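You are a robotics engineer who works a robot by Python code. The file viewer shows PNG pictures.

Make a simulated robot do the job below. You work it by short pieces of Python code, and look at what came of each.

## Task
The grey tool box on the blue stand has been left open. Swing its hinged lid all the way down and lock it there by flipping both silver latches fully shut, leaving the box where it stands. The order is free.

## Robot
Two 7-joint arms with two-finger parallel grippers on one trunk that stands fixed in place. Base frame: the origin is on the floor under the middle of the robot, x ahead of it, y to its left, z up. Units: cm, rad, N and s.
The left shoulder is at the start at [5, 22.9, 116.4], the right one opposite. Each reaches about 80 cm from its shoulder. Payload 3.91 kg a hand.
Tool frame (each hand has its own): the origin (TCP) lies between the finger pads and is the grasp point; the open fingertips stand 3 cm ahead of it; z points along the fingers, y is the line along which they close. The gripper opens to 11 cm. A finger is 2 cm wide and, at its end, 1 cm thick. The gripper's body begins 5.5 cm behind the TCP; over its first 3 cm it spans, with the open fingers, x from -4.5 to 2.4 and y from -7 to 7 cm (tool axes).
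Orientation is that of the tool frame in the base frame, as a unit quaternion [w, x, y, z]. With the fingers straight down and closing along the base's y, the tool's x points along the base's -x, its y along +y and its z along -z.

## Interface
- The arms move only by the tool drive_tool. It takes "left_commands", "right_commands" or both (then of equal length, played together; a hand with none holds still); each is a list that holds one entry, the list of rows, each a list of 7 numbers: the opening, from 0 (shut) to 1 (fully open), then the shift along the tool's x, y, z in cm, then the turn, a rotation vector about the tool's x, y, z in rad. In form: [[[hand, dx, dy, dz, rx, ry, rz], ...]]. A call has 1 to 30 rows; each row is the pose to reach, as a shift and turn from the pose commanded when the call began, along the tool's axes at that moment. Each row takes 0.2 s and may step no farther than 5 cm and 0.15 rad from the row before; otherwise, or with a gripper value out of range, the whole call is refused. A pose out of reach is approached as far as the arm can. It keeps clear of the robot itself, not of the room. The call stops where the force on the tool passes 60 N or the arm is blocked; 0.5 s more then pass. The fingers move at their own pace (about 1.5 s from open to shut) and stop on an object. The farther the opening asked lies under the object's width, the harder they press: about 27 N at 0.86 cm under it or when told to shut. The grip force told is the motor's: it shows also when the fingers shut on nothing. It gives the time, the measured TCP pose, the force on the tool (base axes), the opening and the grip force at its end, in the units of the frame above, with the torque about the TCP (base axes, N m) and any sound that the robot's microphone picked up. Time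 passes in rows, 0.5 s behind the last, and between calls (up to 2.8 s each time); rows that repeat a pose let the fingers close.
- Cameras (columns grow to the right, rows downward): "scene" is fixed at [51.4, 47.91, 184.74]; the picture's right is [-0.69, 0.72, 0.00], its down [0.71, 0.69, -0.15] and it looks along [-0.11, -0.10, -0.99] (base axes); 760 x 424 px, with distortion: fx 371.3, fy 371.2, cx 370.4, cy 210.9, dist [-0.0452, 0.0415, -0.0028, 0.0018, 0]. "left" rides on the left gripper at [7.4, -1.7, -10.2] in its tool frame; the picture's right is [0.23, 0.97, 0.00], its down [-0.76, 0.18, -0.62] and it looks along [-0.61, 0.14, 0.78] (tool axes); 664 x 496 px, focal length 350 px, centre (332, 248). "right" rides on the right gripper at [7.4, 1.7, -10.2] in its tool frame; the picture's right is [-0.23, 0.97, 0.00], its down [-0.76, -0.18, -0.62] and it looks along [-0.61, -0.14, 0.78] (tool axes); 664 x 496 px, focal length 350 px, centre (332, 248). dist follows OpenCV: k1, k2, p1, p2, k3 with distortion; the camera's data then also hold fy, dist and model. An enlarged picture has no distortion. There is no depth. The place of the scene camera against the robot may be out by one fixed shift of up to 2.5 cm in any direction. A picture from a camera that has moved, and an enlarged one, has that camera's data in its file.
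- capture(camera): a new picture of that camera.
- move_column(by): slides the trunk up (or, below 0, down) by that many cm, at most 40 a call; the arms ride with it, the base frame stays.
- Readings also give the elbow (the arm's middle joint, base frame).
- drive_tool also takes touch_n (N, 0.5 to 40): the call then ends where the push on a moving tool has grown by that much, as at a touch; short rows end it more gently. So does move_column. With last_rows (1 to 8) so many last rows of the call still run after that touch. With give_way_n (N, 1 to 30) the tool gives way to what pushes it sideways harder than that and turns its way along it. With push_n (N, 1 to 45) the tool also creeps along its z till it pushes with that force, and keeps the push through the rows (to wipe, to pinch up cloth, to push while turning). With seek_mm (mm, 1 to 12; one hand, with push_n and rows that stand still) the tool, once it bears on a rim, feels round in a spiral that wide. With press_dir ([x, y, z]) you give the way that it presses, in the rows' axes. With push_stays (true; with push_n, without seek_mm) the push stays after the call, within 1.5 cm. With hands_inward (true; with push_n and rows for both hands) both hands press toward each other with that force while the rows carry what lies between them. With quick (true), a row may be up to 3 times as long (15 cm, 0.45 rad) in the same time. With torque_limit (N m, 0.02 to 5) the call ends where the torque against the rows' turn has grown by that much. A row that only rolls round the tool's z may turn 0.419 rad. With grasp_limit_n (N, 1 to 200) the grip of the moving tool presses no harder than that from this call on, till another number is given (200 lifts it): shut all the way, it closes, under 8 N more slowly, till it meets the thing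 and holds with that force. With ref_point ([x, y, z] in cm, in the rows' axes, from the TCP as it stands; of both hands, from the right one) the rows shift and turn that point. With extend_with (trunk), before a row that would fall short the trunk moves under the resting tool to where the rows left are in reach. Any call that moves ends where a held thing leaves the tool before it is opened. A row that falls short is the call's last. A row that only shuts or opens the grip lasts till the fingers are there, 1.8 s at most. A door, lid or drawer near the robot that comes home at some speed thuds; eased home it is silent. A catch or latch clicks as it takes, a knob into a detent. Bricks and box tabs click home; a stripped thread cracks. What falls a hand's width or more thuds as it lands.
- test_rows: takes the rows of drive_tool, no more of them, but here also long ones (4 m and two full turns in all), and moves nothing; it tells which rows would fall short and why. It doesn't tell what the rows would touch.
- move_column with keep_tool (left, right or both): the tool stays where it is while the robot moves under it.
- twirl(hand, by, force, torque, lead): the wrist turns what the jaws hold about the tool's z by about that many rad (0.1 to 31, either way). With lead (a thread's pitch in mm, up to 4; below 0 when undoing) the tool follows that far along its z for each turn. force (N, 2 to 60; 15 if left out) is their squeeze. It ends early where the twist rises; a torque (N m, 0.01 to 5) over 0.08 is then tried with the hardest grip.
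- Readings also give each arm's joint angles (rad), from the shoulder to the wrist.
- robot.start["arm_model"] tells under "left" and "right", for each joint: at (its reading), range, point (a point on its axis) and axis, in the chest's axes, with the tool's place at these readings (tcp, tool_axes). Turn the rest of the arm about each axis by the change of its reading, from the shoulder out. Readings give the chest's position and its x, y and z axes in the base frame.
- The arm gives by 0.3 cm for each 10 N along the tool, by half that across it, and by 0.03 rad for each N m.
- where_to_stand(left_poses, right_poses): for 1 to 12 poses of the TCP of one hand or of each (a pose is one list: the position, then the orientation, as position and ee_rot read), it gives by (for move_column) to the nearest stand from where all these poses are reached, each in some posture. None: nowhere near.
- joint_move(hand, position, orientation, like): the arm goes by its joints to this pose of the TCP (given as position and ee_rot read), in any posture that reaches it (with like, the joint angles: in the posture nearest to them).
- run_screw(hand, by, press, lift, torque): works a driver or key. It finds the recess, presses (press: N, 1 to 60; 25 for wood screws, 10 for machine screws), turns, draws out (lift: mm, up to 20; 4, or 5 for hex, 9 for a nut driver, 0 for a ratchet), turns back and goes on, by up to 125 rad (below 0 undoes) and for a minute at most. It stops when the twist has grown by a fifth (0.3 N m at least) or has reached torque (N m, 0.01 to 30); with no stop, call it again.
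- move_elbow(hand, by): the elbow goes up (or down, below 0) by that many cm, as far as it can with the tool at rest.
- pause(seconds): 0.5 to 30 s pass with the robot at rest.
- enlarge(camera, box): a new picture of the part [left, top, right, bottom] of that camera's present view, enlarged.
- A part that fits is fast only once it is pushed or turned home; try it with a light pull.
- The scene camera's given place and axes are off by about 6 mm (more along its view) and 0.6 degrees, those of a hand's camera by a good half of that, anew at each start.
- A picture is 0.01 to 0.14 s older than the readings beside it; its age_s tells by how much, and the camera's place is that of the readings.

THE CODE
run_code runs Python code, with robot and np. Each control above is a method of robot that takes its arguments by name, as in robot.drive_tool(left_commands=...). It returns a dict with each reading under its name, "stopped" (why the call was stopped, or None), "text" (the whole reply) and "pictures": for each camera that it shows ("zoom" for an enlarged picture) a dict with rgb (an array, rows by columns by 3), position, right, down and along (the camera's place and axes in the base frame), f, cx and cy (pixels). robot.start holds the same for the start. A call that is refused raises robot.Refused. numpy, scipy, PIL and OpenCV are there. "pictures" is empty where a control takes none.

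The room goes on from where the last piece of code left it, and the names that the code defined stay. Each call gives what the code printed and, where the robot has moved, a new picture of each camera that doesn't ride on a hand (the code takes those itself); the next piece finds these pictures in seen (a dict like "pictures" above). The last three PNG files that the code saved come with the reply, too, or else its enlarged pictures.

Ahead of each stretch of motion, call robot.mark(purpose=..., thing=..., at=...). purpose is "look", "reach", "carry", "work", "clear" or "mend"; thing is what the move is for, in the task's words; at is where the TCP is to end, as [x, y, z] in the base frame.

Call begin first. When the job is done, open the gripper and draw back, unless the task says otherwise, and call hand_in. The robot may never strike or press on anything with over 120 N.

Request:
begin()

```text
The code runs in /workdir/runs/start0.
t: 0.0
left_position: [19.85, 28.97, 125.19]
left_ee_rot: [0.001, 0.0, 1.0, -0.001]
left_force: [-0.7, -0.4, 0.0]
left_torque: [0.01, 0.02, 0.01]
left_finger_gap: 11.0
left_finger_force: 0.2
left_joint angles: [0.387, 2.126, 0.518, 2.162, -0.552, 1.899, -2.321]
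left_elbow: [-0.09, 48.52, 132.88]
right_position: [41.04, 6.44, 118.75]
right_ee_rot: [0.001, 0.0, 1.0, 0.0]
right_force: [0.2, 0.3, 0.0]
right_torque: [0.0, -0.02, 0.04]
right_finger_gap: 10.98
right_finger_force: 0.1
right_joint angles: [1.89, -0.01, -1.271, 1.286, -1.33, 1.934, -1.752]
right_elbow: [34.22, -20.7, 126.44]
trunk travel left (down, up): [-38.4, 11.9]
chest position: [0.1, 0.04, 116.39]
chest axes: [[1.0, 0.0004, 0.0], [-0.0004, 1.0, 0.0], [0.0, 0.0, 1.0]]
at 0 s; pictures: scene
```

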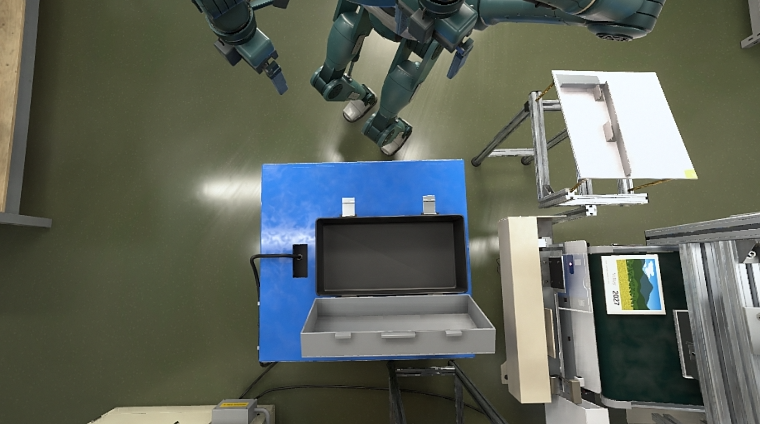

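```python
from PIL import Image
import json
print(robot.start.keys())
print(robot.start["arm_model"])
p=robot.start["pictures"]["scene"]
print({k:v for k,v in p.items() if k!='rgb'})
z=robot.enlarge(camera="scene",box=[240,140,520,380])
print(z["text"])
print({k:v for k,v in z["pictures"]["zoom"].items() if k!='rgb'})
Image.fromarray(z["pictures"]["zoom"]["rgb"]).save("z0.png")
l=robot.capture(camera="left"); r=robot.capture(camera="right")
Image.fromarray(l["pictures"]["left"]["rgb"]).save("l0.png")
Image.fromarray(r["pictures"]["right"]["rgb"]).save("r0.png")
print({k:v for k,v in l["pictures"]["left"].items() if k!='rgb'})
print({k:v for k,v in r["pictures"]["right"].items() if k!='rgb'})
```

```text
dict_keys(['stopped', 'text', 't', 'left_position', 'left_ee_rot', 'left_force', 'left_torque', 'left_finger_gap', 'left_finger_force', 'left_joint angles', 'left_elbow', 'right_position', 'right_ee_rot', 'right_force', 'right_torque', 'right_finger_gap', 'right_finger_force', 'right_joint angles', 'right_elbow', 'trunk travel left (down, up)', 'chest position', 'chest axes', 'pictures', 'arm_model'])
{'left': {'at': [0.38694, 2.12651, 0.51836, 2.16264, -0.55222, 1.89839, -2.32164], 'range': [[-1.15192, 2.96706], [-0.40143, 2.56563], [-2.56563, 2.56563], [0.03491, 2.51327], [-2.86234, 2.86234], [-2.00713, 2.00713], [-3.00197, 3.00197]], 'point': [[5.0, 16.46, 0.0], [5.0, 22.9, 0.0], [3.15, 30.8, 4.54], [0.12, 48.71, 16.58], [6.72, 43.2, 21.29], [19.91, 29.1, 27.88], [19.92, 29.1, 22.38]], 'axis': [[0.0, -1.0, 0.0], [0.926, 0.0, 0.3774], [0.1991, -0.8495, -0.4885], [0.7374, 0.4582, -0.4963], [-0.6468, 0.6909, -0.323], [0.73, 0.6834, 0.0001], [-0.001, 0.0009, 1.0]], 'slides': [False, False, False, False, False, False, False], 'tcp': [19.93, 29.09, 8.88], 'tool_axes': [[-1.0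, -0.0017, -0.001], [-0.0017, 1.0, -0.0009], [0.001, -0.0009, -1.0]]}, 'right': {'at': [1.88984, -0.011, -1.2699, 1.28631, -1.33012, 1.93365, -1.75179], 'range': [[-1.15192, 2.96706], [-0.40143, 2.56563], [-2.56563, 2.56563], [0.03491, 2.51327], [-2.86234, 2.86234], [-2.00713, 2.00713], [-3.00197, 3.00197]], 'point': [[5.0, -16.46, 0.0], [5.0, -22.9, 0.0], [13.83, -22.8, 2.92], [34.23, -20.65, 10.28], [37.72, -12.33, 14.13], [41.14, 6.43, 21.37], [41.14, 6.43, 15.87]], 'axis': [[0.0, -1.0, 0.0], [0.3137, 0.0, -0.9495], [0.9495, 0.011, 0.3136], [-0.2965, -0.2963, 0.9079], [0.1678, 0.9197, 0.3549], [-0.9838, 0.1795, -0.0001], [0.0001, 0.0, -1.0]], 'slides': [False, False, False, False, False, False, False], 'tcp': [41.14, 6.43, 2.37], 'tool_axes': [[-1.0, -0.0005, -0.0001], [-0.0005, 1.0, 0.0], [0.0001, 0.0, -1.0]]}}
{'position': array([ 51.4 ,  47.91, 184.74]), 'right': array([-0.693 ,  0.7209,  0.    ]), 'down': array([ 0.7132,  0.6856, -0.1462]), 'along': array([-0.1054, -0.1013, -0.9893]), 'f': 371.3, 'cx': 370.4, 'cy': 210.9, 'fy': 371.2, 'dist': array([-0.0452,  0.0415, -0.0028,  0.0018,  0.    ]), 'model': 'radial', 'age_s': 0.041}
1.73 times; it has an f, cx and cy of its own
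{'position': array([ 51.4 ,  47.91, 184.74]), 'right': array([-0.693 ,  0.7209,  0.    ]), 'down': array([ 0.7132,  0.6856, -0.1462]), 'along': array([-0.1054, -0.1013, -0.9893]), 'f': 643.5, 'cx': 363.8, 'cy': 123.3, 'age_s': 0.041}
{'position': array([ 12.58,  27.48, 135.45]), 'right': array([-2.280e-01,  9.737e-01, -3.000e-04]), 'down': array([0.7612, 0.1784, 0.6235]), 'along': array([ 0.6072,  0.1419, -0.7818]), 'f': 350.5, 'cx': 332.0, 'cy': 248.0, 'age_s': 0.051}
{'position': array([ 33.79,   8.1 , 128.99]), 'right': array([ 2.259e-01,  9.742e-01, -2.000e-04]), 'down': array([ 0.7621, -0.1767,  0.6228]), 'along': array([ 0.6068, -0.1408, -0.7823]), 'f': 350.5, 'cx': 332.0, 'cy': 248.0, 'age_s': 0.049}
at 0 s; pictures: z0.png, l0.png, r0.png
```

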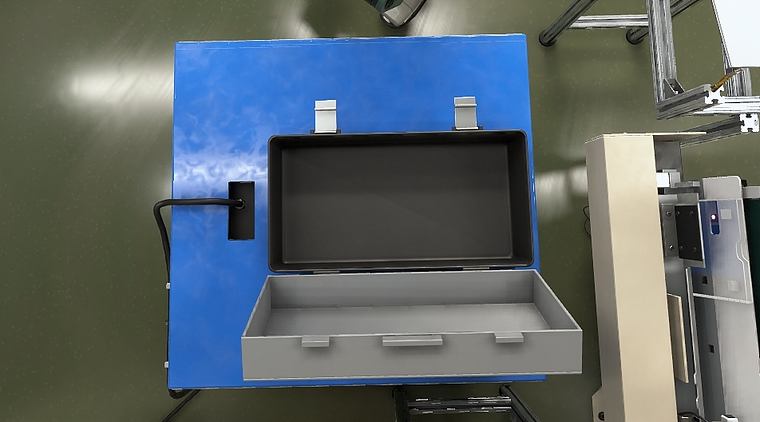

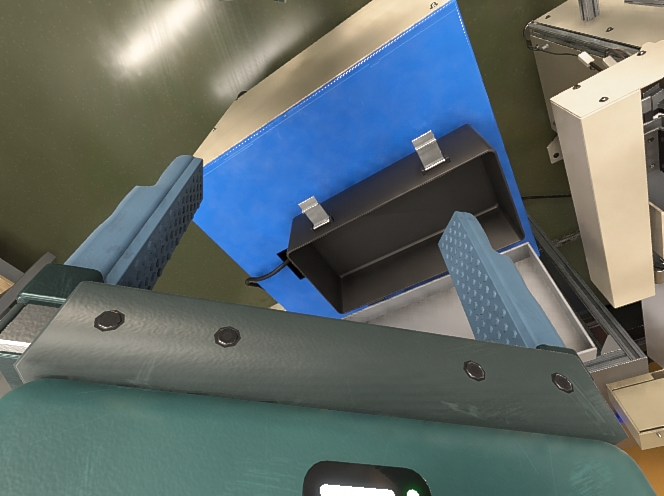

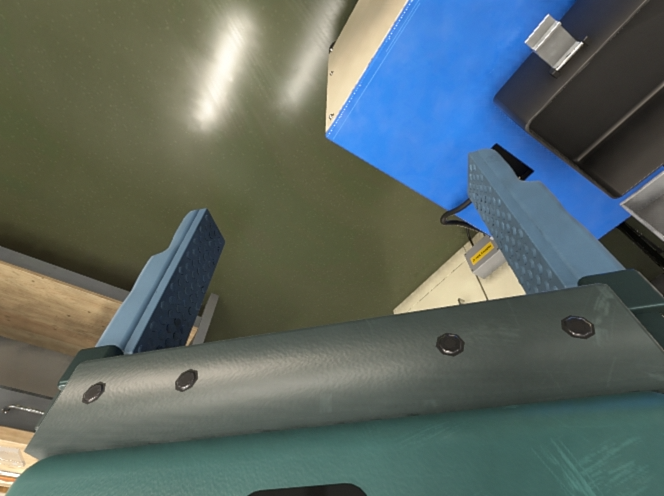

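```python
def Z(cam,box,name):
    z=robot.enlarge(camera=cam,box=box)
    p=z["pictures"]["zoom"]
    Image.fromarray(p["rgb"]).save(name+".png")
    print(name,z["text"],p["rgb"].shape,p['f'],p['cx'],p['cy'])
    return p
S0=z["pictures"]["zoom"]; L0=l["pictures"]["left"]; R0=r["pictures"]["right"]
L1=Z("left",[270,100,530,330],"L1")
R1=Z("right",[464,0,664,240],"R1")
S1=Z("scene",[320,180,460,240],"S1")
```

```text
L1 2.16 times; it has an f, cx and cy of its own (496, 664, 3) 755.8 185.4 319.2
R1 2.07 times; it has an f, cx and cy of its own (496, 664, 3) 724.3 -22.1 512.5
S1 5.42 times; it has an f, cx and cy of its own (422, 760, 3) 2011.6 273.5 215.4
at 0 s; pictures: L1.png, R1.png, S1.png
```

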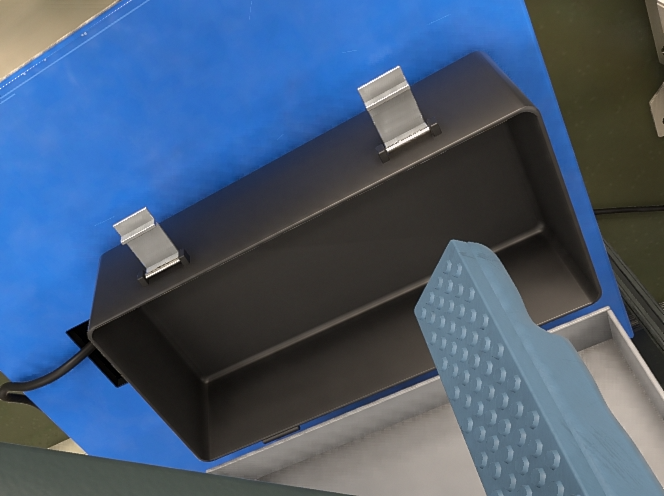

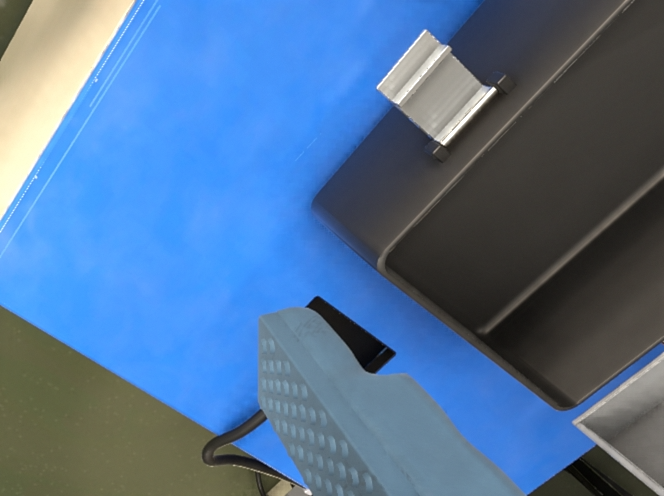

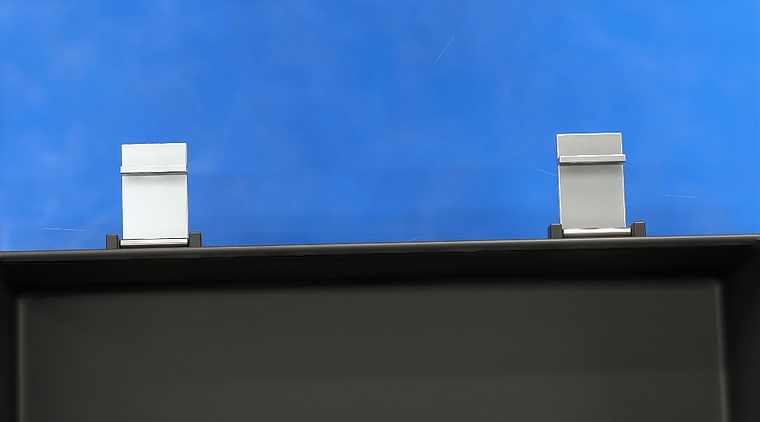

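```python
L2=Z("left",[385,115,485,190],"L2")
L3=Z("left",[265,180,365,255],"L3")
R2=Z("right",[500,5,610,88],"R2")
```

```text
L2 6.61 times; it has an f, cx and cy of its own (496, 664, 3) 2317.7 -349.2 879.6
L3 6.61 times; it has an f, cx and cy of its own (496, 664, 3) 2317.7 444.4 449.7
R2 5.98 times; it has an f, cx and cy of its own (496, 664, 3) 2094.3 -1000.6 1452.1
at 0 s; pictures: L2.png, L3.png, R2.png
```

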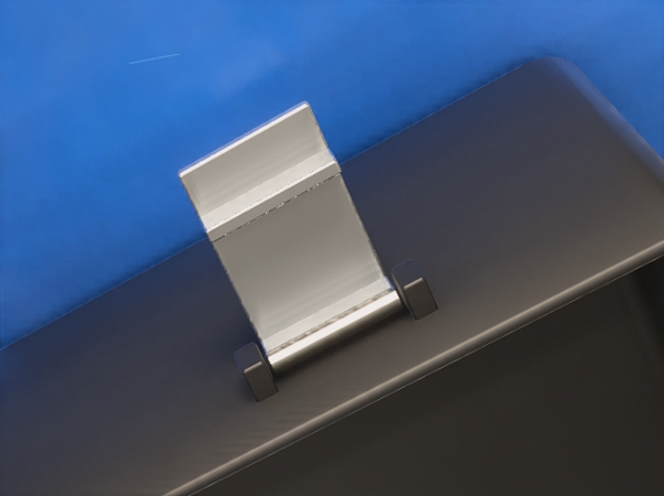

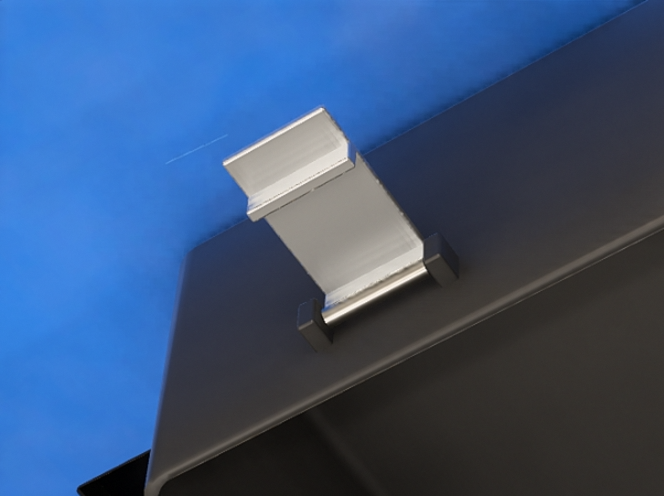

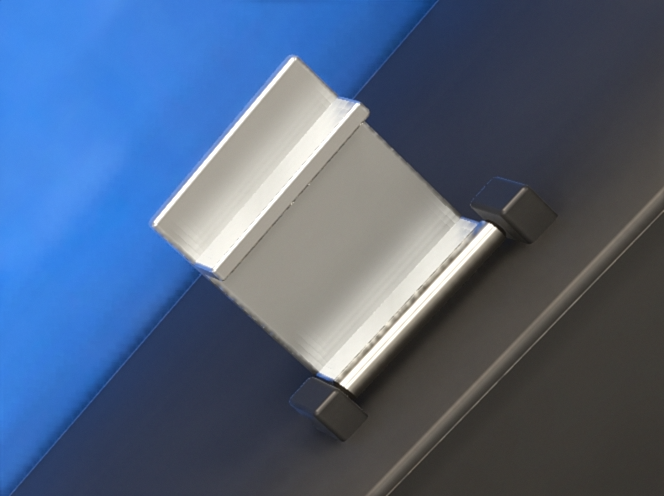

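```python
S2=Z("scene",[290,285,410,365],"S2")
S3=Z("scene",[390,285,510,365],"S3")
L4=Z("left",[470,220,630,380],"L4")
```

```text
S2 5.15 times; it has an f, cx and cy of its own (422, 760, 3) 1913.6 487.1 -383.5
S3 5.15 times; it has an f, cx and cy of its own (422, 760, 3) 1911.7 -33.5 -383.1
L4 3.10 times; it has an f, cx and cy of its own (496, 664, 3) 1086.4 -343.8 86.8
at 0 s; pictures: S2.png, S3.png, L4.png
```

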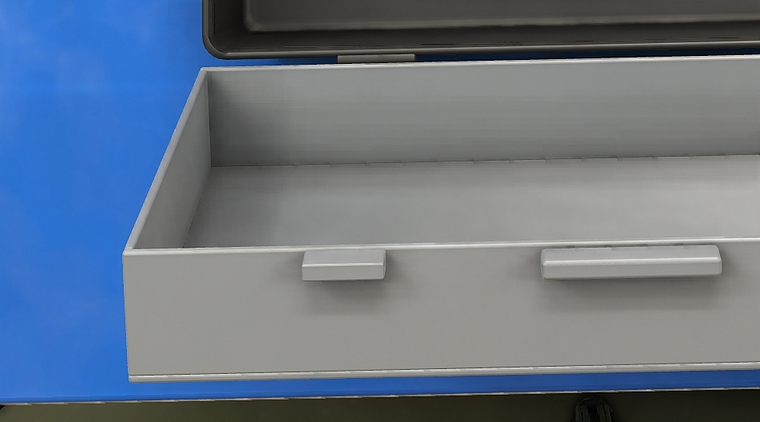

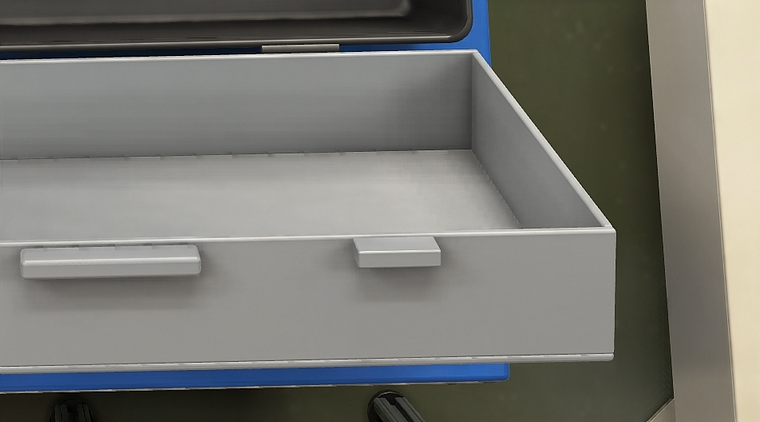

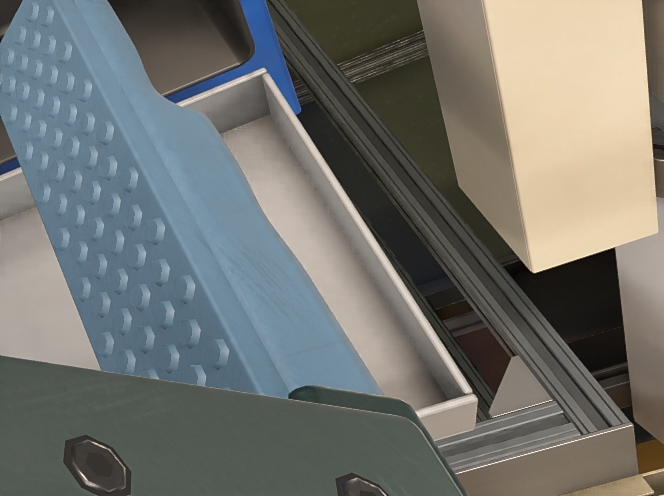

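```python
def ray(p,u,v):
    d=np.array(p['along'])+np.array(p['right'])*(u-p['cx'])/p['f']+np.array(p['down'])*(v-p['cy'])/p['f']
    return np.array(p['position'],float),d/np.linalg.norm(d)
def tri(*obs):
    A=np.zeros((3,3));b=np.zeros(3);rs=[]
    for p,u,v in obs:
        o,d=ray(p,u,v);M=np.eye(3)-np.outer(d,d);A+=M;b+=M@o;rs.append((o,M))
    x=np.linalg.solve(A,b)
    return x,[round(float(np.linalg.norm(M@(x-o))),2) for o,M in rs]
def proj(p,X):
    d=np.array(X)-p['position'];zz=d@p['along']
    return np.array([p['cx']+p['f']*(d@p['right'])/zz,p['cy']+p['f']*(d@p['down'])/zz])
def onz(p,u,v,z):
    o,d=ray(p,u,v);return o+d*(z-o[2])/d[2]
np.set_printoptions(precision=2,suppress=True)
pts={
'A tip1':[(S1,122,144),(L3,224,161),(R2,152,224)],
'A tip2':[(S1,186,143),(L3,323,107),(R2,293,55)],
'A rib1':[(S1,120,171),(L3,248,214),(R2,218,277)],
'A rib2':[(S1,187,169),(L3,351,159),(R2,363,106)],
'A hinge1':[(S1,121,243),(L3,325,318),(R2,342,389)],
'A hinge2':[(S1,188,241),(L3,424,265),(R2,497,228)],
'B tip1':[(S1,557,134),(L2,180,174)],
'B tip2':[(S1,621,133),(L2,306,102)],
'B rib1':[(S1,559,160),(L2,209,236)],
'B rib2':[(S1,626,158),(L2,339,167)],
'B hinge1':[(S1,563,233),(L2,270,362)],
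'B hinge2':[(S1,630,231),(L2,397,297)],
'lid h2':[(S3,476,50),(L4,265,70)],
'lid f2':[(S3,615,230),(L4,477,397)],
'lid in2':[(S3,471,149),(L4,270,115)],
'lid h1':[(S2,202,68),(R1,573,422),(L1,206,470)],
'box f1':[(S0,270,137),(R1,378,266),(L1,88,335)],
'box f2':[(S0,525,131),(L1,536,106)],
'box b1':[(S0,270,270),(R1,566,410),(L1,207,461)],
'box b2':[(S0,533,265),(L1,600,300)],
'stand f1':[(S0,175,42),(R0,326,136)],
'stand b2':[(S3,510,380),(L4,301,112)],
}
P={}
for k,o in pts.items():
    P[k],e=tri(*o);print(k,P[k],e)
    if len(o)==3: print('    hand only',*tri(*o[1:]))
```

```text
A tip1 [44.38 28.82 83.52] [1.21, 0.49, 1.14]
    hand only [45.78 28.98 81.55] [0.32, 0.32]
A tip2 [42.15 31.08 83.47] [1.31, 0.53, 1.16]
    hand only [43.44 31.23 81.69] [0.34, 0.34]
A rib1 [45.45 29.79 84.14] [1.19, 0.43, 1.08]
    hand only [46.77 29.91 82.45] [0.26, 0.26]
A rib2 [43.14 32.11 84.08] [1.32, 0.5, 1.14]
    hand only [44.41 32.24 82.45] [0.3, 0.3]
A hinge1 [48.05 32.39 84.3 ] [1.22, 0.49, 1.09]
    hand only [49.43 32.55 82.67] [0.32, 0.32]
A hinge2 [45.73 34.7  84.34] [1.32, 0.48, 1.09]
    hand only [46.99 34.84 82.89] [0.27, 0.27]
B tip1 [28.62 44.26 85.74] [1.05, 1.05]
B tip2 [26.44 46.46 85.61] [1.16, 1.16]
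B rib1 [29.64 45.24 86.24] [1.04, 1.04]
B rib2 [27.4  47.49 86.32] [1.17, 1.17]
B hinge1 [32.2  47.84 86.13] [1.09, 1.09]
B hinge2 [29.95 50.09 86.18] [1.2, 1.2]
lid h2 [40.14 70.17 87.65] [1.41, 1.41]
lid f2 [ 43.91  74.4  105.99] [1.42, 1.42]
lid in2 [43.78 73.45 86.45] [1.45, 1.45]
lid h1 [68.1  42.68 86.36] [1.02, 0.78, 0.47]
    hand only [69.31 42.79 85.56] [0.28, 0.28]
box f1 [53.31 28.42 86.86] [1.01, 1.04, 0.51]
    hand only [54.98 28.6  85.04] [0.35, 0.35]
box f2 [25.98 55.41 88.25] [1.32, 1.32]
box b1 [67.42 42.46 85.79] [0.93, 0.82, 0.47]
    hand only [68.9  42.79 84.68] [0.34, 0.34]
box b2 [39.91 69.59 87.1 ] [1.49, 1.49]
stand f1 [52.57  3.08 76.77] [0.48, 0.48]
stand b2 [50.55 86.24 74.77] [1.57, 1.57]
at 0 s; pictures: none, as the robot has not moved
```

```python
from scipy.optimize import least_squares
from scipy.spatial.transform import Rotation as Rot
def camid(p):
    pos=np.array(p['position'])
    if pos[2]>170: return 0
    return 1 if np.linalg.norm(pos-L0['position'])<1 else 2
def adj(p,c):
    q=dict(p);R=Rot.from_rotvec(c[3:6]).as_matrix()
    q['position']=np.array(p['position'])+c[:3]
    for k in('right','down','along'): q[k]=R@np.array(p[k])
    return q
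keys=[k for k in pts if not k.startswith('box')]
def res(x):
    C=x[:18].reshape(3,6);X=dict(zip(keys,x[18:].reshape(-1,3)));r=[]
    for k in keys:
        for p,u,v in pts[k]:
            q=adj(p,C[camid(p)]);sig=1.5 if p['f']<1200 else 3
            r+=list((proj(q,X[k])-[u,v])/sig)
    r+=list(C[0,:3]/1.6)+list(C[0,3:]/0.008)
    for i in(1,2): r+=list(C[i,:3]/0.3)+list(C[i,3:]/0.005)
    for a,b in[('A hinge1','B hinge2'),('A hinge2','B hinge1'),('lid h1','lid h2'),('stand f1','stand b2'),('A tip1','A tip2'),('B tip1','B tip2')]:
        r.append((X[a][2]-X[b][2])/(0.08 if 'stand' not in a else 0.5))
    return np.array(r)
x0=np.r_[np.zeros(18),np.concatenate([P[k] for k in keys])]
s=least_squares(res,x0)
C=s.x[:18].reshape(3,6);print(s.cost);print(C[:,:3],np.degrees(C[:,3:]))
X=dict(zip(keys,s.x[18:].reshape(-1,3)))
for k in pts:
    if k not in X: X[k]=tri(*[(adj(p,C[camid(p)]),u,v) for p,u,v in pts[k]])[0]
hA=(X['A hinge1']+X['A hinge2'])/2;hB=(X['B hinge1']+X['B hinge2'])/2
ev=hB-hA;ev[2]=0;ev/=np.linalg.norm(ev);eu=np.array([ev[1],-ev[0],0]);O=(hA+hB)/2;O[2]=0
print(O,eu,ev, np.degrees(np.arctan2(eu[1],eu[0])))
for k in X: print(k,X[k],np.array([(X[k]-O)@eu,(X[k]-O)@ev,X[k][2]]))
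cov=np.linalg.inv(s.jac.T@s.jac);print(np.sqrt(np.diag(cov))[18:24])
```

```text
5.58093723100108
[[ 1.79 -0.12 -2.57]
 [-0.22 -0.07  0.06]
 [ 0.16  0.08  0.03]] [[-0.15 -0.48 -0.09]
 [ 0.02  0.2   0.03]
 [ 0.04 -0.13 -0.05]]
[40.62 41.75  0.  ] [0.71 0.71 0.  ] [-0.71  0.71  0.  ] 45.082878047941634
A tip1 [45.97 29.1  81.01] [ -5.17 -12.71  81.01]
A tip2 [43.63 31.42 81.02] [-5.18 -9.42 81.02]
A rib1 [47.02 30.09 81.82] [ -3.73 -12.76  81.82]
A rib2 [44.62 32.45 81.81] [-3.75 -9.4  81.81]
A hinge1 [49.68 32.73 82.1 ] [  0.01 -12.78  82.1 ]
A hinge2 [47.25 35.11 82.22] [-0.01 -9.39 82.22]
B tip1 [30.25 44.77 81.09] [-5.18  9.48 81.09]
B tip2 [27.93 47.04 81.08] [-5.21 12.73 81.08]
B rib1 [31.3  45.77 81.85] [-3.73  9.44 81.85]
B rib2 [28.94 48.11 81.96] [-3.74 12.76 81.96]
B hinge1 [33.92 48.38 82.21] [-0.03  9.42 82.21]
B hinge2 [31.61 50.76 82.1 ] [ 0.03 12.75 82.1 ]
lid h2 [41.86 70.92 85.12] [21.54 19.72 85.12]
lid f2 [ 45.49  74.77 104.61] [ 26.83  19.86 104.61]
lid in2 [45.53 74.13 84.09] [26.41 19.39 84.09]
lid h1 [69.74 43.05 85.11] [ 21.49 -19.7   85.11]
stand f1 [54.89  2.3  72.29] [-17.86 -37.95  72.29]
stand b2 [52.35 87.01 72.27] [40.34 23.65 72.27]
box f1 [55.09 28.69 84.75] [  0.98 -19.47  84.75]
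box f2 [27.42 56.22 84.63] [ 0.93 19.56 84.63]
box b1 [69.09 42.85 84.46] [ 20.89 -19.38  84.46]
box b2 [41.63 70.32 84.55] [20.95 19.46 84.55]
[0.44 0.33 0.85 0.41 0.34 0.85]
at 0 s; pictures: none, as the robot has not moved
```

```python
ez=np.array([0,0,1.])
def W(u,v,z): return O+u*eu+v*ev+z*ez
def B(X): X=np.array(X); return np.array([(X-O)@eu,(X-O)@ev,X[2]])
H=np.array([21.42,84.82]);th0=np.radians(105.3)
def rn(th): return np.array([-np.cos(th),np.sin(th)]),np.array([np.sin(th),np.cos(th)])
def lidpt(p,u,v,r=None,n=None,th=th0):
    o,d=ray(p,u,v);ob=B(o);db=np.array([d@eu,d@ev,d[2]]);R_,N_=rn(th)
    a=R_ if r is not None else N_; val=r if r is not None else n
    t=(val-(ob[[0,2]]-H)@a)/(db[[0,2]]@a);x=ob+t*db
    return np.array([(x[[0,2]]-H)@R_,x[1],(x[[0,2]]-H)@N_])
S4=Z("scene",[365,318,475,362],"S4")
a2=adj(S2,C[0]);a3=adj(S3,C[0])
print('rim',lidpt(a2,480,246,n=0),lidpt(a2,123,252,n=0),lidpt(a3,615,230,n=0))
rr=20.5
print('top',lidpt(a2,129,382,r=rr),lidpt(a3,613,360,r=rr))
b=lidpt(a2,630,247,r=rr);print('lipbase',b)
c=lidpt(a2,630,262,n=b[2]);print('lip out',c,lidpt(a2,541,264,n=b[2]),lidpt(a2,722,260,n=b[2]));print(lidpt(a2,630,277,r=c[0]))
b=lidpt(a2,345,250,r=rr);print('catchbase',b)
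c=lidpt(a2,345,265,n=b[2]);print('catch out',c,lidpt(a2,302,265,n=b[2]),lidpt(a2,385,264,n=b[2]));print(lidpt(a2,345,280,r=c[0]))
AM=robot.start['arm_model']
def fk(hand,q,chest=np.array([0.1,0.04,116.39])):
    m=AM[hand];R=np.eye(3);t=np.zeros(3);ps=[]
    for i in range(7):
        p=np.array(m['point'][i]);a=np.array(m['axis'][i]);ps.append(R@p+t+chest)
        Ri=Rot.from_rotvec(a/np.linalg.norm(a)*(q[i]-m['at'][i])).as_matrix()
        t=t+R@(p-Ri@p);R=R@Ri
    return R@np.array(m['tcp'])+t+chest,R@np.array(m['tool_axes']).T,ps
for q4 in(0.035,0.2,0.3,0.5,0.8):
    q=list(AM['left']['at']);q[3]=q4;_,_,ps=fk('left',q);print(q4,np.linalg.norm(ps[5]-ps[1]))
print(B([5.1,22.94,116.4]),B([5.1,-22.9,116.4]),B(robot.start['left_position']),B(robot.start['right_position']))
```

```text
S4 6.84 times; it has an f, cx and cy of its own (422, 760, 3) 2540.5 38.1 -681.1
rim [20.61 -5.81 -0.  ] [ 20.44 -19.8    0.  ] [20.51 19.82  0.  ]
top [ 20.5  -19.81   5.37] [20.5  19.84  5.39]
lipbase [20.5   0.05  0.23]
lip out [21.77 -0.04  0.23] [21.78 -3.46  0.23] [21.78  3.49  0.23]
[21.77 -0.05  0.84]
catchbase [ 20.5  -11.1    0.09]
catch out [ 21.78 -11.     0.09] [ 21.7  -12.67   0.09] [21.77 -9.46  0.09]
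[ 21.78 -11.02   0.7 ]
0.035 61.05671848280043
0.2 61.09057187559341
0.3 60.90879225426517
0.5 60.08947117012779
0.8 57.73927788991304
[-38.39  11.87 116.4 ] [-70.85 -20.49 116.4 ] [-23.71   5.68 125.19] [-24.7  -25.23 118.75]
at 0 s; pictures: S4.png
```

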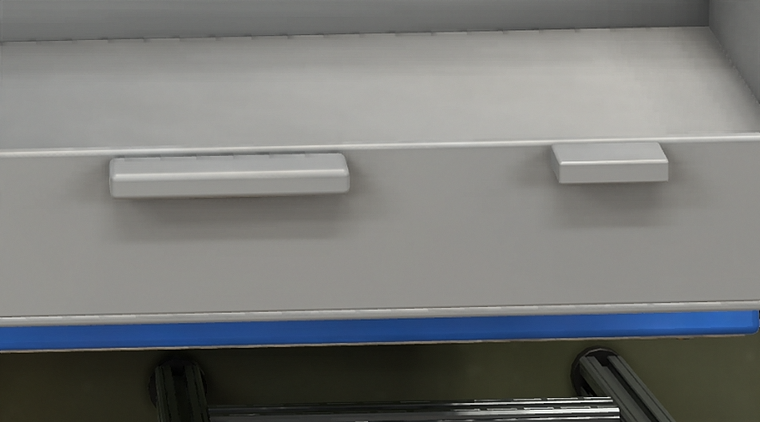

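```python
from scipy.spatial.transform import Slerp
def q2R(q): return Rot.from_quat([q[1],q[2],q[3],q[0]]).as_matrix()
def R2q(R): q=Rot.from_matrix(R).as_quat(); return [float(q[3]),float(q[0]),float(q[1]),float(q[2])]
def Rp(p):
    p=np.radians(p);zt=np.cos(p)*eu-np.sin(p)*ez;xt=-ev;return np.c_[xt,np.cross(zt,xt),zt]
def rows(cur,poses):
    p0,R0_=cur;out=[]
    for p,R,g in poses:
        out.append([float(np.clip(g/11,0,1))]+[float(a) for a in R0_.T@(p-p0)]+[float(a) for a in Rot.from_matrix(R0_.T@R).as_rotvec()])
    return [out]
def steps(cur,poses):
    pp=[cur]+[(a,b) for a,b,_ in poses]
    return max(np.linalg.norm(pp[i+1][0]-pp[i][0]) for i in range(len(poses))),max(Rot.from_matrix(pp[i][1].T@pp[i+1][1]).magnitude() for i in range(len(poses)))
def ease(n,a=0.25):
    t=np.linspace(0,1,1001);v=np.minimum(1,np.minimum(t,1-t)/a);s=np.cumsum(v);s=(s-s[0])/(s[-1]-s[0])
    return np.interp(np.arange(1,n+1)/n,t,s)
cur=(np.array(robot.start['left_position']),q2R(robot.start['left_ee_rot']))
pre=W(23.5,1,111.5)
path=[]
for s_ in ease(23):
    yaw=np.radians(135.08)*s_;pit=np.radians(30)*s_**1.5
    R=Rot.from_rotvec(-ev*pit).as_matrix()@Rot.from_rotvec(ez*yaw).as_matrix()@np.diag([-1,1,-1.])
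    p=cur[0]+(pre-cur[0])*s_;p[2]=cur[0][2]+(pre[2]-cur[0][2])*s_**1.3
    path.append((p,R,11-2*s_))
print(steps(cur,path),path[-1][1],Rp(60))
print(robot.test_rows(left_commands=rows(cur,path))['text'])
more=[(W(28.5,1,102.2),Rp(60),9),(W(20,1,106),Rp(70),6.5),(W(8,1,101),Rp(55),6),(W(-1,1,88),Rp(20),6),(W(-8,11,80),Rp(20),0),(W(-3,11,87),Rp(20),0),(W(-8,-11,80),Rp(20),0),(W(-3,-11,87),Rp(20),0)]
print(robot.test_rows(left_commands=rows(cur,path[2::2]+more))['text'])
print(robot.where_to_stand(left_poses=[list(map(float,p))+R2q(R) for p,R,g in more])['text'])
```

```text
(np.float64(2.913404086145157), 0.14253154324474726) [[ 0.71 -0.61  0.35]
 [-0.71 -0.61  0.35]
 [-0.   -0.5  -0.87]] [[ 0.71 -0.61  0.35]
 [-0.71 -0.61  0.35]
 [-0.   -0.5  -0.87]]
every row is in reach
left hand would fall short: row 15, 16, 17, 18, 19 (row 15: joint 1, 2 at its end (1 is at the shoulder); short by 1.4 cm and 0.052 rad; another posture of the arm reaches the last pose; with extend_with the robot looks for a place from which the rows are in reach)
by: None
at 0 s; pictures: scene
```

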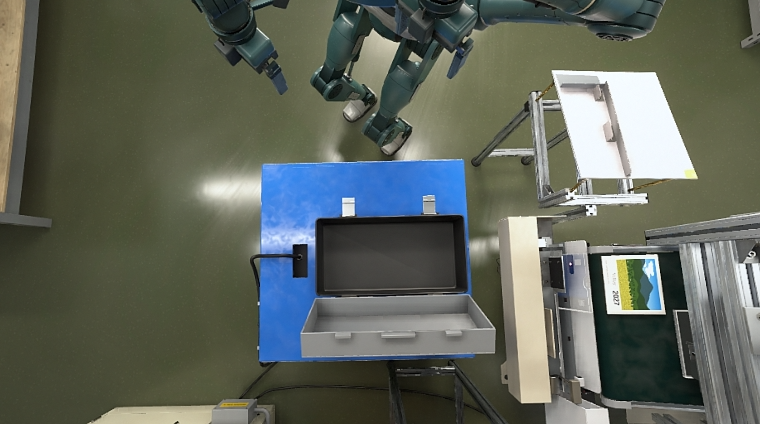

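```python
for p,R,g in more:
    print(B(p),robot.where_to_stand(left_poses=[list(map(float,p))+R2q(R)])['text'])
rng=np.array(AM['left']['range'])
def ik(hand,p,R,q0,dz=0,w=0.02):
    ch=np.array([-0.08,-0.1,116.33+dz])
    def f(q):
        pp,RR,_=fk(hand,q,ch)
        return np.r_[(pp-p),20*Rot.from_matrix(RR@R.T).as_rotvec(),w*(q-q0)]
    s=least_squares(f,np.clip(q0,rng[:,0]+.051,rng[:,1]-.051),bounds=(rng[:,0]+.05,rng[:,1]-.05),max_nfev=60)
    return s.x,np.linalg.norm(s.fun[:6]),fk(hand,s.x,ch)[2]
q=np.array(AM['left']['at'])
for p,R,g in path[::2]+more:
    q,e,ps=ik('left',p,R,q,w=0.3);print(B(p),q,round(e,2),B(ps[3]))
```

```text
[ 28.5   1.  102.2] by: None
[ 20.   1. 106.] by: 0.0
[  8.   1. 101.] by: 0.0
[-1.  1. 88.] by: 0.0
[-8. 11. 80.] by: 0.0
[-3. 11. 87.] by: 0.0
[ -8. -11.  80.] by: 0.0
[ -3. -11.  87.] by: 0.0
[-23.47   5.66 125.18] [ 0.38  2.13  0.51  2.16 -0.56  1.9  -2.32] 0.0 [-23.76  33.54 132.93]
[-21.55   5.47 124.94] [ 0.37  2.13  0.47  2.13 -0.62  1.89 -2.28] 0.0 [-23.5   33.37 132.92]
[-17.73   5.09 124.26] [ 0.34  2.13  0.38  2.07 -0.72  1.86 -2.19] 0.0 [-23.07  32.95 133.07]
[-12.39   4.56 123.05] [ 0.27  2.15  0.29  1.99 -0.86  1.79 -2.07] 0.0 [-22.51  32.02 133.67]
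[ -6.91   4.02 121.62] [ 0.18  2.18  0.22  1.89 -0.96  1.69 -1.93] 0.0 [-21.72  30.59 134.49]
[ -1.44   3.47 120.04] [ 0.06  2.21  0.18  1.78 -1.04  1.56 -1.76] 0.0 [-20.6   28.71 135.23]
[  4.03   2.93 118.33] [-0.08  2.24  0.16  1.65 -1.09  1.43 -1.58] 0.0 [-19.13  26.43 135.66]
[  9.51   2.39 116.52] [-0.23  2.27  0.16  1.51 -1.12  1.29 -1.38] 0.0 [-17.36  23.79 135.61]
[ 14.98   1.85 114.62] [-0.4   2.31  0.17  1.35 -1.12  1.16 -1.18] 0.0 [-15.38  20.82 134.91]
[ 19.71   1.38 112.91] [-0.57  2.34  0.19  1.19 -1.1   1.04 -1.01] 0.0 [-13.53  18.   133.6 ]
[ 22.56   1.09 111.85] [-0.68  2.36  0.21  1.08 -1.07  0.98 -0.92] 0.0 [-12.38  16.19 132.39]
[ 23.5   1.  111.5] [-0.72  2.36  0.22  1.04 -1.06  0.96 -0.88] 0.0 [-12.    15.58 131.9 ]
[ 28.5   1.  102.2] [-1.1   2.44  0.16  0.71 -0.7   0.8  -1.1 ] 0.08 [ -8.95  10.12 125.37]
[ 20.   1. 106.] [-0.73  2.45  0.    1.12 -0.74  0.91 -0.98] 0.01 [-12.31  13.56 132.76]
[  8.   1. 101.] [-0.38  2.3  -0.07  1.96 -1.84  0.77  0.09] 0.03 [-15.4   21.61 134.53]
[-1.  1. 88.] [-1.1   2.52  0.03  2.25 -2.81  1.49  1.36] 2.61 [ -9.31   8.15 125.91]
[-8. 11. 80.] [-1.1   2.35 -0.1   2.37 -2.81  1.42  1.36] 9.54 [ -8.63  13.39 124.29]
[-3. 11. 87.] [-1.1   2.52 -0.18  2.34 -2.81  1.52  1.53] 4.51 [ -9.24   8.56 125.83]
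[ -8. -11.  80.] [-1.1   2.52  0.27  2.25 -2.71  1.24  1.19] 12.26 [ -9.43   7.74 126.1 ]
[ -3. -11.  87.] [-1.1   2.52  0.33  2.18 -2.66  1.37  1.11] 6.73 [ -9.47   7.63 126.17]
at 0 s; pictures: scene
```

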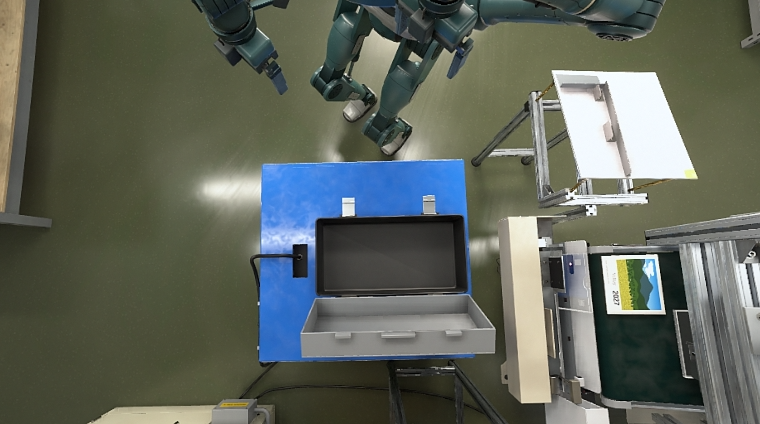

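```python
def ik_sw(p,R,sw,q0,dz=0):
    ch=np.array([-0.08,-0.1,116.33+dz]);S=ch+np.array([5,22.9,0]);Wp=p-19*R[:,2]
    a=(Wp-S)/np.linalg.norm(Wp-S);dn=-ez+a*a[2];dn/=np.linalg.norm(dn);lf=np.cross(a,dn)
    if lf@np.cross(ez,a)<0: lf=-lf
    def f(q):
        pp,RR,ps=fk('left',q,ch);e=ps[3]-S;ang=np.arctan2(e@lf,e@dn)
        return np.r_[(pp-p),20*Rot.from_matrix(RR@R.T).as_rotvec(),10*(ang-np.radians(sw))]
    s=least_squares(f,np.clip(q0,rng[:,0]+.01,rng[:,1]-.01),bounds=(rng[:,0],rng[:,1]),max_nfev=50)
    return s.x,np.linalg.norm(s.fun),fk('left',s.x,ch)[2]
keyp=[(W(23,1,111),55),(W(28.5,1,102),55),(W(20,1,106),65),(W(8,1,101),52),(W(-1,1,88),25),(W(-8,11,80),25),(W(-3,11,87),25),(W(-8,-11,80),25),(W(-3,-11,87),25)]
for sw in(20,50,80,110):
    print('sw',sw);q=np.array([1.0,0.9,-0.5,1.0,-1.5,1.2,-0.5])
    for p,pt in keyp:
        q,e,ps=ik_sw(p,Rp(pt),sw,q);print(B(p),q,round(e,2),B(ps[3]),ps[3])
```

```text
sw 20
[ 23.   1. 111.] [ 1.1   0.76 -0.1   1.18 -2.86  1.75 -1.18] 0.76 [ -8.75  11.87 107.82] [ 26.04  43.93 107.82]
[ 28.5   1.  102. ] [ 1.1   0.72 -0.15  0.84 -2.86  1.4  -1.21] 1.02 [ -8.9   10.76 107.37] [ 26.71  43.04 107.37]
[ 20.   1. 106.] [ 0.99  0.71  0.    1.22 -2.86  1.88 -1.18] 0.21 [ -9.64  11.52 105.15] [ 25.65  43.05 105.15]
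[  8.   1. 101.] [ 0.4   0.65  0.22  1.98 -2.86  1.93 -0.96] 1.77 [-17.08  17.44  94.64] [16.2  41.96 94.64]
[-1.  1. 88.] [-0.3  -0.01  0.59  2.24 -2.86  0.84 -1.53] 7.81 [-43.54  17.76  86.23] [-2.7  23.45 86.23]
[-8. 11. 80.] [-0.58 -0.3   0.65  2.18 -2.86  0.4  -1.67] 3.52 [-54.95  16.93  90.39] [-10.18  14.79  90.39]
[-3. 11. 87.] [-0.43 -0.14  0.75  2.3  -2.86  0.75 -1.58] 3.6 [-48.96  18.08  87.7 ] [-6.75 19.84 87.7 ]
[ -8. -11.  80.] [-0.3  -0.36  0.37  1.89 -2.86  0.18 -1.93] 12.62 [-50.81   9.56  87.86] [-2.03 12.51 87.86]
[ -3. -11.  87.] [-0.16 -0.24  0.44  2.06 -2.86  0.57 -1.82] 12.33 [-45.47   9.5   86.13] [ 1.78 16.25 86.13]
sw 50
[ 23.   1. 111.] [ 1.23  0.99 -0.58  1.18 -2.47  1.63 -0.95] 0.0 [ -8.37  17.41 111.89] [ 22.37  48.11 111.89]
[ 28.5   1.  102. ] [ 1.18  0.88 -0.6   0.84 -2.52  1.33 -1.05] 0.0 [ -8.29  14.34 110.1 ] [ 24.61  46.   110.1 ]
[ 20.   1. 106.] [ 1.1   0.99 -0.5   1.23 -2.39  1.73 -0.92] 0.0 [ -8.88  17.95 109.72] [ 21.64  48.13 109.72]
[  8.   1. 101.] [ 0.36  0.96  0.01  1.99 -2.62  1.81 -0.64] 0.0 [-14.92  24.15 100.41] [ 12.98  48.23 100.41]
[-1.  1. 88.] [-0.4   0.78  0.29  2.27 -2.86  1.26 -0.59] 8.49 [-27.52  32.33  95.73] [-1.71 45.09 95.73]
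[-8. 11. 80.] [-0.73 -0.03  0.58  2.18 -2.86  0.44 -1.37] 6.5 [-52.22  25.87  92.14] [-14.57  23.03  92.14]
[-3. 11. 87.] [-0.65  0.22  0.66  2.31 -2.86  0.81 -1.14] 5.57 [-44.83  29.55  91.54] [-11.96  30.87  91.54]
[ -8. -11.  80.] [ 1.02  0.75 -1.77  1.92 -2.86  1.84  0.65] 9.28 [-10.31  11.5  103.56] [ 25.2   42.57 103.56]
[ -3. -11.  87.] [ 0.95  0.93 -1.39  2.02 -2.86  1.77  0.31] 8.44 [-10.19  16.98 104.88] [ 21.4   46.51 104.88]
sw 80
[ 23.   1. 111.] [ 1.74  1.14 -1.47  1.18 -2.05  1.4  -0.77] 0.0 [ -9.03  20.98 118.95] [ 19.38  50.17 118.95]
[ 28.5   1.  102. ] [ 1.48  1.   -1.32  0.84 -2.09  1.17 -0.9 ] 0.0 [ -7.95  16.65 115.11] [ 23.21  47.88 115.11]
[ 20.   1. 106.] [ 1.6   1.17 -1.38  1.23 -1.96  1.48 -0.75] 0.0 [ -9.11  21.55 117.12] [ 18.92  50.52 117.12]
[  8.   1. 101.] [ 0.67  1.38 -0.59  1.99 -2.31  1.53 -0.29] 0.0 [-13.22  29.23 111.89] [ 10.58  53.02 111.89]
[-1.  1. 88.] [ 0.55  1.34 -1.01  2.23 -2.86  1.54  0.24] 6.66 [-13.69  29.13 109.49] [ 10.32  52.61 109.49]
[-8. 11. 80.] [-0.87  0.33  0.54  2.21 -2.86  0.6  -0.98] 9.32 [-45.7   34.47  96.2 ] [-16.06  33.73  96.2 ]
[-3. 11. 87.] [-0.87  0.71  0.62  2.33 -2.86  1.   -0.58] 7.1 [-35.23  38.39 100.46] [-11.44  43.9  100.46]
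[ -8. -11.  80.] [ 1.17  0.67 -2.03  1.89 -2.86  1.85  0.83] 4.87 [ -9.71   8.27 105.57] [ 27.91  40.71 105.57]
[ -3. -11.  87.] [ 1.23  0.87 -1.83  2.   -2.86  1.79  0.56] 4.34 [ -8.56  13.48 108.66] [ 25.03  45.2  108.66]
sw 110
[ 23.   1. 111.] [ 2.31  1.03 -2.42  1.18 -1.64  1.12 -0.68] 0.0 [-10.67  20.63 126.7 ] [ 18.47  48.75 126.7 ]
[ 28.5   1.  102. ] [ 1.85  0.97 -2.12  0.84 -1.65  0.96 -0.82] 0.0 [ -8.16  16.2  120.61] [ 23.38  47.41 120.61]
[ 20.   1. 106.] [ 2.25  1.07 -2.4   1.23 -1.54  1.18 -0.7 ] 0.0 [-10.31  21.08 125.24] [ 18.41  49.33 125.24]
[  8.   1. 101.] [ 2.44  1.32 -2.57  1.97 -2.12  1.28 -0.07] 1.29 [-12.67  28.04 121.89] [ 11.81  52.57 121.89]
[-1.  1. 88.] [ 1.69  1.15 -2.42  2.21 -2.86  1.61  0.72] 3.88 [ -9.14  21.68 116.52] [ 18.81  50.58 116.52]
[-8. 11. 80.] [ 1.28  1.42 -2.15  2.29 -2.86  1.53  0.64] 10.54 [-13.06  29.31 113.48] [ 10.64  53.2  113.48]
[-3. 11. 87.] [ 1.69  1.75 -2.27  2.35 -2.86  1.31  0.23] 7.34 [-19.63  36.42 114.55] [  0.96  53.56 114.55]
[ -8. -11.  80.] [ 1.29  0.59 -2.26  1.9  -2.86  1.83  0.99] 0.46 [ -9.49   5.41 107.71] [ 30.09  38.84 107.71]
[ -3. -11.  87.] [ 1.45  0.78 -2.19  2.   -2.86  1.76  0.79] 0.24 [ -7.86  10.25 112.34] [ 27.81  43.41 112.34]
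at 0 s; pictures: none, as the robot has not moved
```

```python
def Rp(p):
    p=np.radians(p);zt=np.cos(p)*eu-np.sin(p)*ez;xt=ev;return np.c_[xt,np.cross(zt,xt),zt]
keyp=[(W(21,1,113),55),(W(28.5,1,102),55),(W(20,1,106),62),(W(8,1,101),48),(W(-1,1,88),22),(W(-8,11,80),25),(W(-3,11,87),25),(W(-8,-11,80),25),(W(-3,-11,87),25)]
Q={}
for sw in(40,60,80):
    print('sw',sw);q=np.array([1.0,0.9,-0.5,1.0,0.7,-1.2,-0.5])
    for i,(p,pt) in enumerate(keyp):
        q,e,ps=ik_sw(p,Rp(pt),sw,q);print(B(p),q,round(e,2),B(ps[3]),ps[3]);Q[sw,i]=q
q0=np.array(AM['left']['at'])
for sw in(60,80):
  print()
  for t in np.linspace(0,1,11):
    p,R,ps=fk('left',q0+(Q[sw,0]-q0)*t);print(p,B(p),R[:,2],ps[5],ps[3])
for p,pt in keyp:
    print(B(p),robot.where_to_stand(left_poses=[list(map(float,p))+R2q(Rp(pt))])['text'])
```

```text
sw 40
[ 21.   1. 113.] [ 1.16  0.92 -0.36  1.28  0.54 -1.77 -1.01] 0.0 [ -8.43  16.04 110.28] [ 23.3   47.1  110.28]
[ 28.5   1.  102. ] [ 1.13  0.82 -0.41  0.84  0.48 -1.37 -1.11] 0.0 [ -8.51  13.05 108.79] [ 25.37  44.93 108.79]
[ 20.   1. 106.] [ 0.98  0.9  -0.27  1.28  0.56 -1.77 -0.99] 0.0 [ -9.34  16.42 106.99] [ 22.39  46.72 106.99]
[  8.   1. 101.] [ 0.32  0.8   0.11  2.03  0.32 -1.83 -0.78] 0.0 [-16.58  21.58  96.69] [13.63 45.24 96.69]
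[-1.  1. 88.] [-0.31  0.54 -0.05  2.2  -0.58 -1.27 -0.38] 0.0 [-31.95  27.51  90.32] [-1.43 38.54 90.32]
[-8. 11. 80.] [-0.75  0.16  0.24  2.2  -0.74 -0.75 -0.36] 0.0 [-48.49  29.46  92.68] [-14.48  28.21  92.68]
[-3. 11. 87.] [-0.63  0.27  0.38  2.32 -0.38 -0.92 -0.65] 0.0 [-43.55  29.59  91.28] [-11.09  31.8   91.28]
[ -8. -11.  80.] [ 0.11  0.53 -0.76  1.9  -0.68 -1.61 -0.01] 0.0 [-25.21  19.04  89.23] [ 9.33 37.33 89.23]
[ -3. -11.  87.] [ 0.16  0.55 -0.56  2.   -0.57 -1.6  -0.24] 0.0 [-23.6   18.43  89.94] [10.9  38.05 89.94]
sw 60
[ 21.   1. 113.] [ 1.37  1.09 -0.83  1.28  0.84 -1.64 -0.84] 0.0 [ -8.65  19.87 114.56] [ 20.44  49.65 114.56]
[ 28.5   1.  102. ] [ 1.26  0.94 -0.82  0.84  0.77 -1.28 -0.99] 0.0 [ -8.12  15.4  111.63] [ 23.98  46.87 111.63]
[ 20.   1. 106.] [ 1.15  1.08 -0.69  1.28  0.86 -1.63 -0.83] 0.0 [ -9.09  20.16 111.38] [ 19.92  49.55 111.38]
[  8.   1. 101.] [ 0.32  1.09 -0.08  2.03  0.55 -1.7  -0.5 ] 0.0 [-14.67  26.78 103.29] [ 11.29  50.26 103.29]
[-1.  1. 88.] [-0.26  0.84 -0.25  2.2  -0.49 -1.43 -0.1 ] 0.0 [-24.96  30.38  95.43] [ 1.48 45.52 95.43]
[-8. 11. 80.] [-0.8   0.46  0.09  2.2  -0.79 -0.96 -0.06] 0.0 [-41.8   34.88  95.68] [-13.6   36.77  95.68]
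[-3. 11. 87.] [-0.74  0.57  0.28  2.32 -0.45 -1.06 -0.3 ] 0.0 [-37.8   35.37  95.99] [-11.12  39.95  95.99]
[ -8. -11.  80.] [ 0.39  0.7  -1.13  1.9  -0.45 -1.76  0.24] 0.0 [-18.35  17.74  93.53] [15.09 41.28 93.53]
[ -3. -11.  87.] [ 0.4   0.76 -0.91  2.   -0.36 -1.73  0.03] 0.0 [-16.91  18.88  95.23] [15.3  43.1  95.23]
sw 80
[ 21.   1. 113.] [ 1.82  1.17 -1.52  1.28  1.11 -1.46 -0.73] 0.0 [ -9.47  22.07 119.8 ] [ 18.3   50.62 119.8 ]
[ 28.5   1.  102. ] [ 1.48  1.   -1.32  0.84  1.05 -1.17 -0.9 ] 0.0 [ -7.95  16.65 115.11] [ 23.21  47.88 115.11]
[ 20.   1. 106.] [ 1.57  1.19 -1.36  1.28  1.14 -1.46 -0.72] 0.0 [ -9.33  22.24 116.76] [ 18.28  50.84 116.76]
[  8.   1. 101.] [ 0.57  1.37 -0.51  2.03  0.74 -1.52 -0.26] 0.0 [-13.51  29.5  111.39] [ 10.18  53.01 111.39]
[-1.  1. 88.] [-0.02  1.12 -0.61  2.2  -0.36 -1.56  0.19] 0.0 [-18.33  30.33 101.71] [  6.2   50.18 101.71]
[-8. 11. 80.] [-0.8   0.77 -0.08  2.2  -0.76 -1.19  0.19] 0.0 [-33.88  37.47  99.35] [-9.84 44.21 99.35]
[-3. 11. 87.] [-0.84  0.87  0.19  2.32 -0.46 -1.2   0.03] 0.0 [-30.96  38.25 101.78] [ -8.33  46.83 101.78]
[ -8. -11.  80.] [ 0.75  0.75 -1.59  1.9  -0.19 -1.85  0.52] 0.0 [-13.09  14.31  98.8 ] [21.24 42.58 98.8 ]
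[ -3. -11.  87.] [ 0.79  0.88 -1.4   2.   -0.12 -1.8   0.32] 0.0 [-11.69  17.04 101.73] [ 20.3   45.5  101.73]

[ 20.03  29.13 125.27] [-23.47   5.67 125.27] [ 0. -0. -1.] [ 20.01  29.14 144.27] [  0.22  48.75 132.97]
[ 24.14  25.07 128.74] [-23.44  -0.11 128.74] [ 0.18 -0.5  -0.85] [ 20.76  34.6  144.82] [  0.11  50.49 129.84]
[ 28.38  24.23 135.82] [-21.05  -3.7  135.82] [ 0.35 -0.82 -0.45] [ 21.8   39.88 144.33] [  0.62  51.9  126.69]
[ 32.61  28.12 143.76] [-15.3   -3.95 143.76] [ 0.49 -0.87  0.04] [ 23.31  44.67 142.92] [  1.75  52.95 123.67]
[ 37.    36.3  149.42] [ -6.41  -1.29 149.42] [ 0.61 -0.65  0.45] [ 25.43  48.67 140.81] [  3.46  53.63 120.9 ]
[ 41.8   46.58 150.53] [  4.26   2.57 150.53] [ 0.72 -0.27  0.64] [ 28.18  51.66 138.29] [  5.67  53.93 118.49]
[ 46.89  56.04 146.53] [ 14.55   5.65 146.53] [0.81 0.13 0.57] [ 31.52  53.51 135.64] [  8.3   53.84 116.55]
[ 51.63  62.24 138.54] [ 22.29   6.67 138.54] [0.86 0.43 0.28] [ 35.3   54.16 133.16] [ 11.23  53.37 115.15]
[ 55.03  64.09 128.76] [ 26.     5.57 128.76] [ 0.83  0.55 -0.12] [ 39.32  53.66 131.06] [ 14.35  52.52 114.35]
[ 56.23  62.01 119.62] [ 25.37   3.25 119.62] [ 0.68  0.52 -0.52] [ 43.37  52.13 129.52] [ 17.52  51.32 114.17]
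[ 54.92  57.46 113.06] [ 21.23   0.97 113.06] [ 0.4   0.41 -0.82] [ 47.22  49.75 128.62] [ 20.62  49.79 114.62]

[ 20.03  29.13 125.27] [-23.47   5.67 125.27] [ 0. -0. -1.] [ 20.01  29.14 144.27] [  0.22  48.75 132.97]
[ 23.68  25.58 128.37] [-23.41   0.58 128.37] [ 0.15 -0.51 -0.85] [ 20.88  35.29 144.46] [ -0.5   50.43 129.72]
[ 27.94  25.2  134.85] [-20.66  -2.71 134.85] [ 0.31 -0.84 -0.45] [ 22.04  41.12 143.39] [ -0.37  51.81 126.45]
[ 32.67  29.37 141.88] [-14.37  -3.11 141.88] [ 0.47 -0.88  0.03] [ 23.78  46.15 141.29] [  0.57  52.86 123.39]
[ 37.95  37.31 146.36] [ -5.02  -1.24 146.36] [ 0.62 -0.67  0.41] [ 26.23  50.05 138.53] [  2.26  53.57 120.73]
[ 43.82  46.61 146.34] [  5.71   1.17 146.34] [ 0.76 -0.32  0.57] [ 29.37  52.62 135.56] [  4.55  53.92 118.64]
[ 49.79  54.54 141.7 ] [ 15.54   2.54 141.7 ] [0.88 0.04 0.47] [ 33.03  53.83 132.78] [  7.28  53.91 117.27]
[ 54.81  59.32 133.91] [ 22.47   2.36 133.91] [0.94 0.29 0.18] [ 36.94  53.83 130.52] [ 10.24  53.57 116.7 ]
[ 57.68  60.69 125.18] [ 25.47   1.29 125.18] [ 0.89  0.41 -0.2 ] [ 40.78  52.91 129.01] [ 13.23  52.91 116.96]
[ 57.69  59.62 117.68] [ 24.71   0.53 117.68] [ 0.71  0.43 -0.56] [ 44.28  51.42 128.35] [ 16.04  51.96 118.03]
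[ 54.92  57.46 113.06] [ 21.23   0.97 113.06] [ 0.4   0.41 -0.82] [ 47.22  49.75 128.63] [ 18.48  50.76 119.86]
[ 21.   1. 113.] by: 10.0
[ 28.5   1.  102. ] by: 0.0
[ 20.   1. 106.] by: 0.0
[  8.   1. 101.] by: 0.0
[-1.  1. 88.] by: 0.0
[-8. 11. 80.] by: 0.0
[-3. 11. 87.] by: 0.0
[ -8. -11.  80.] by: 0.0
[ -3. -11.  87.] by: 0.0
at 0 s; pictures: scene
```

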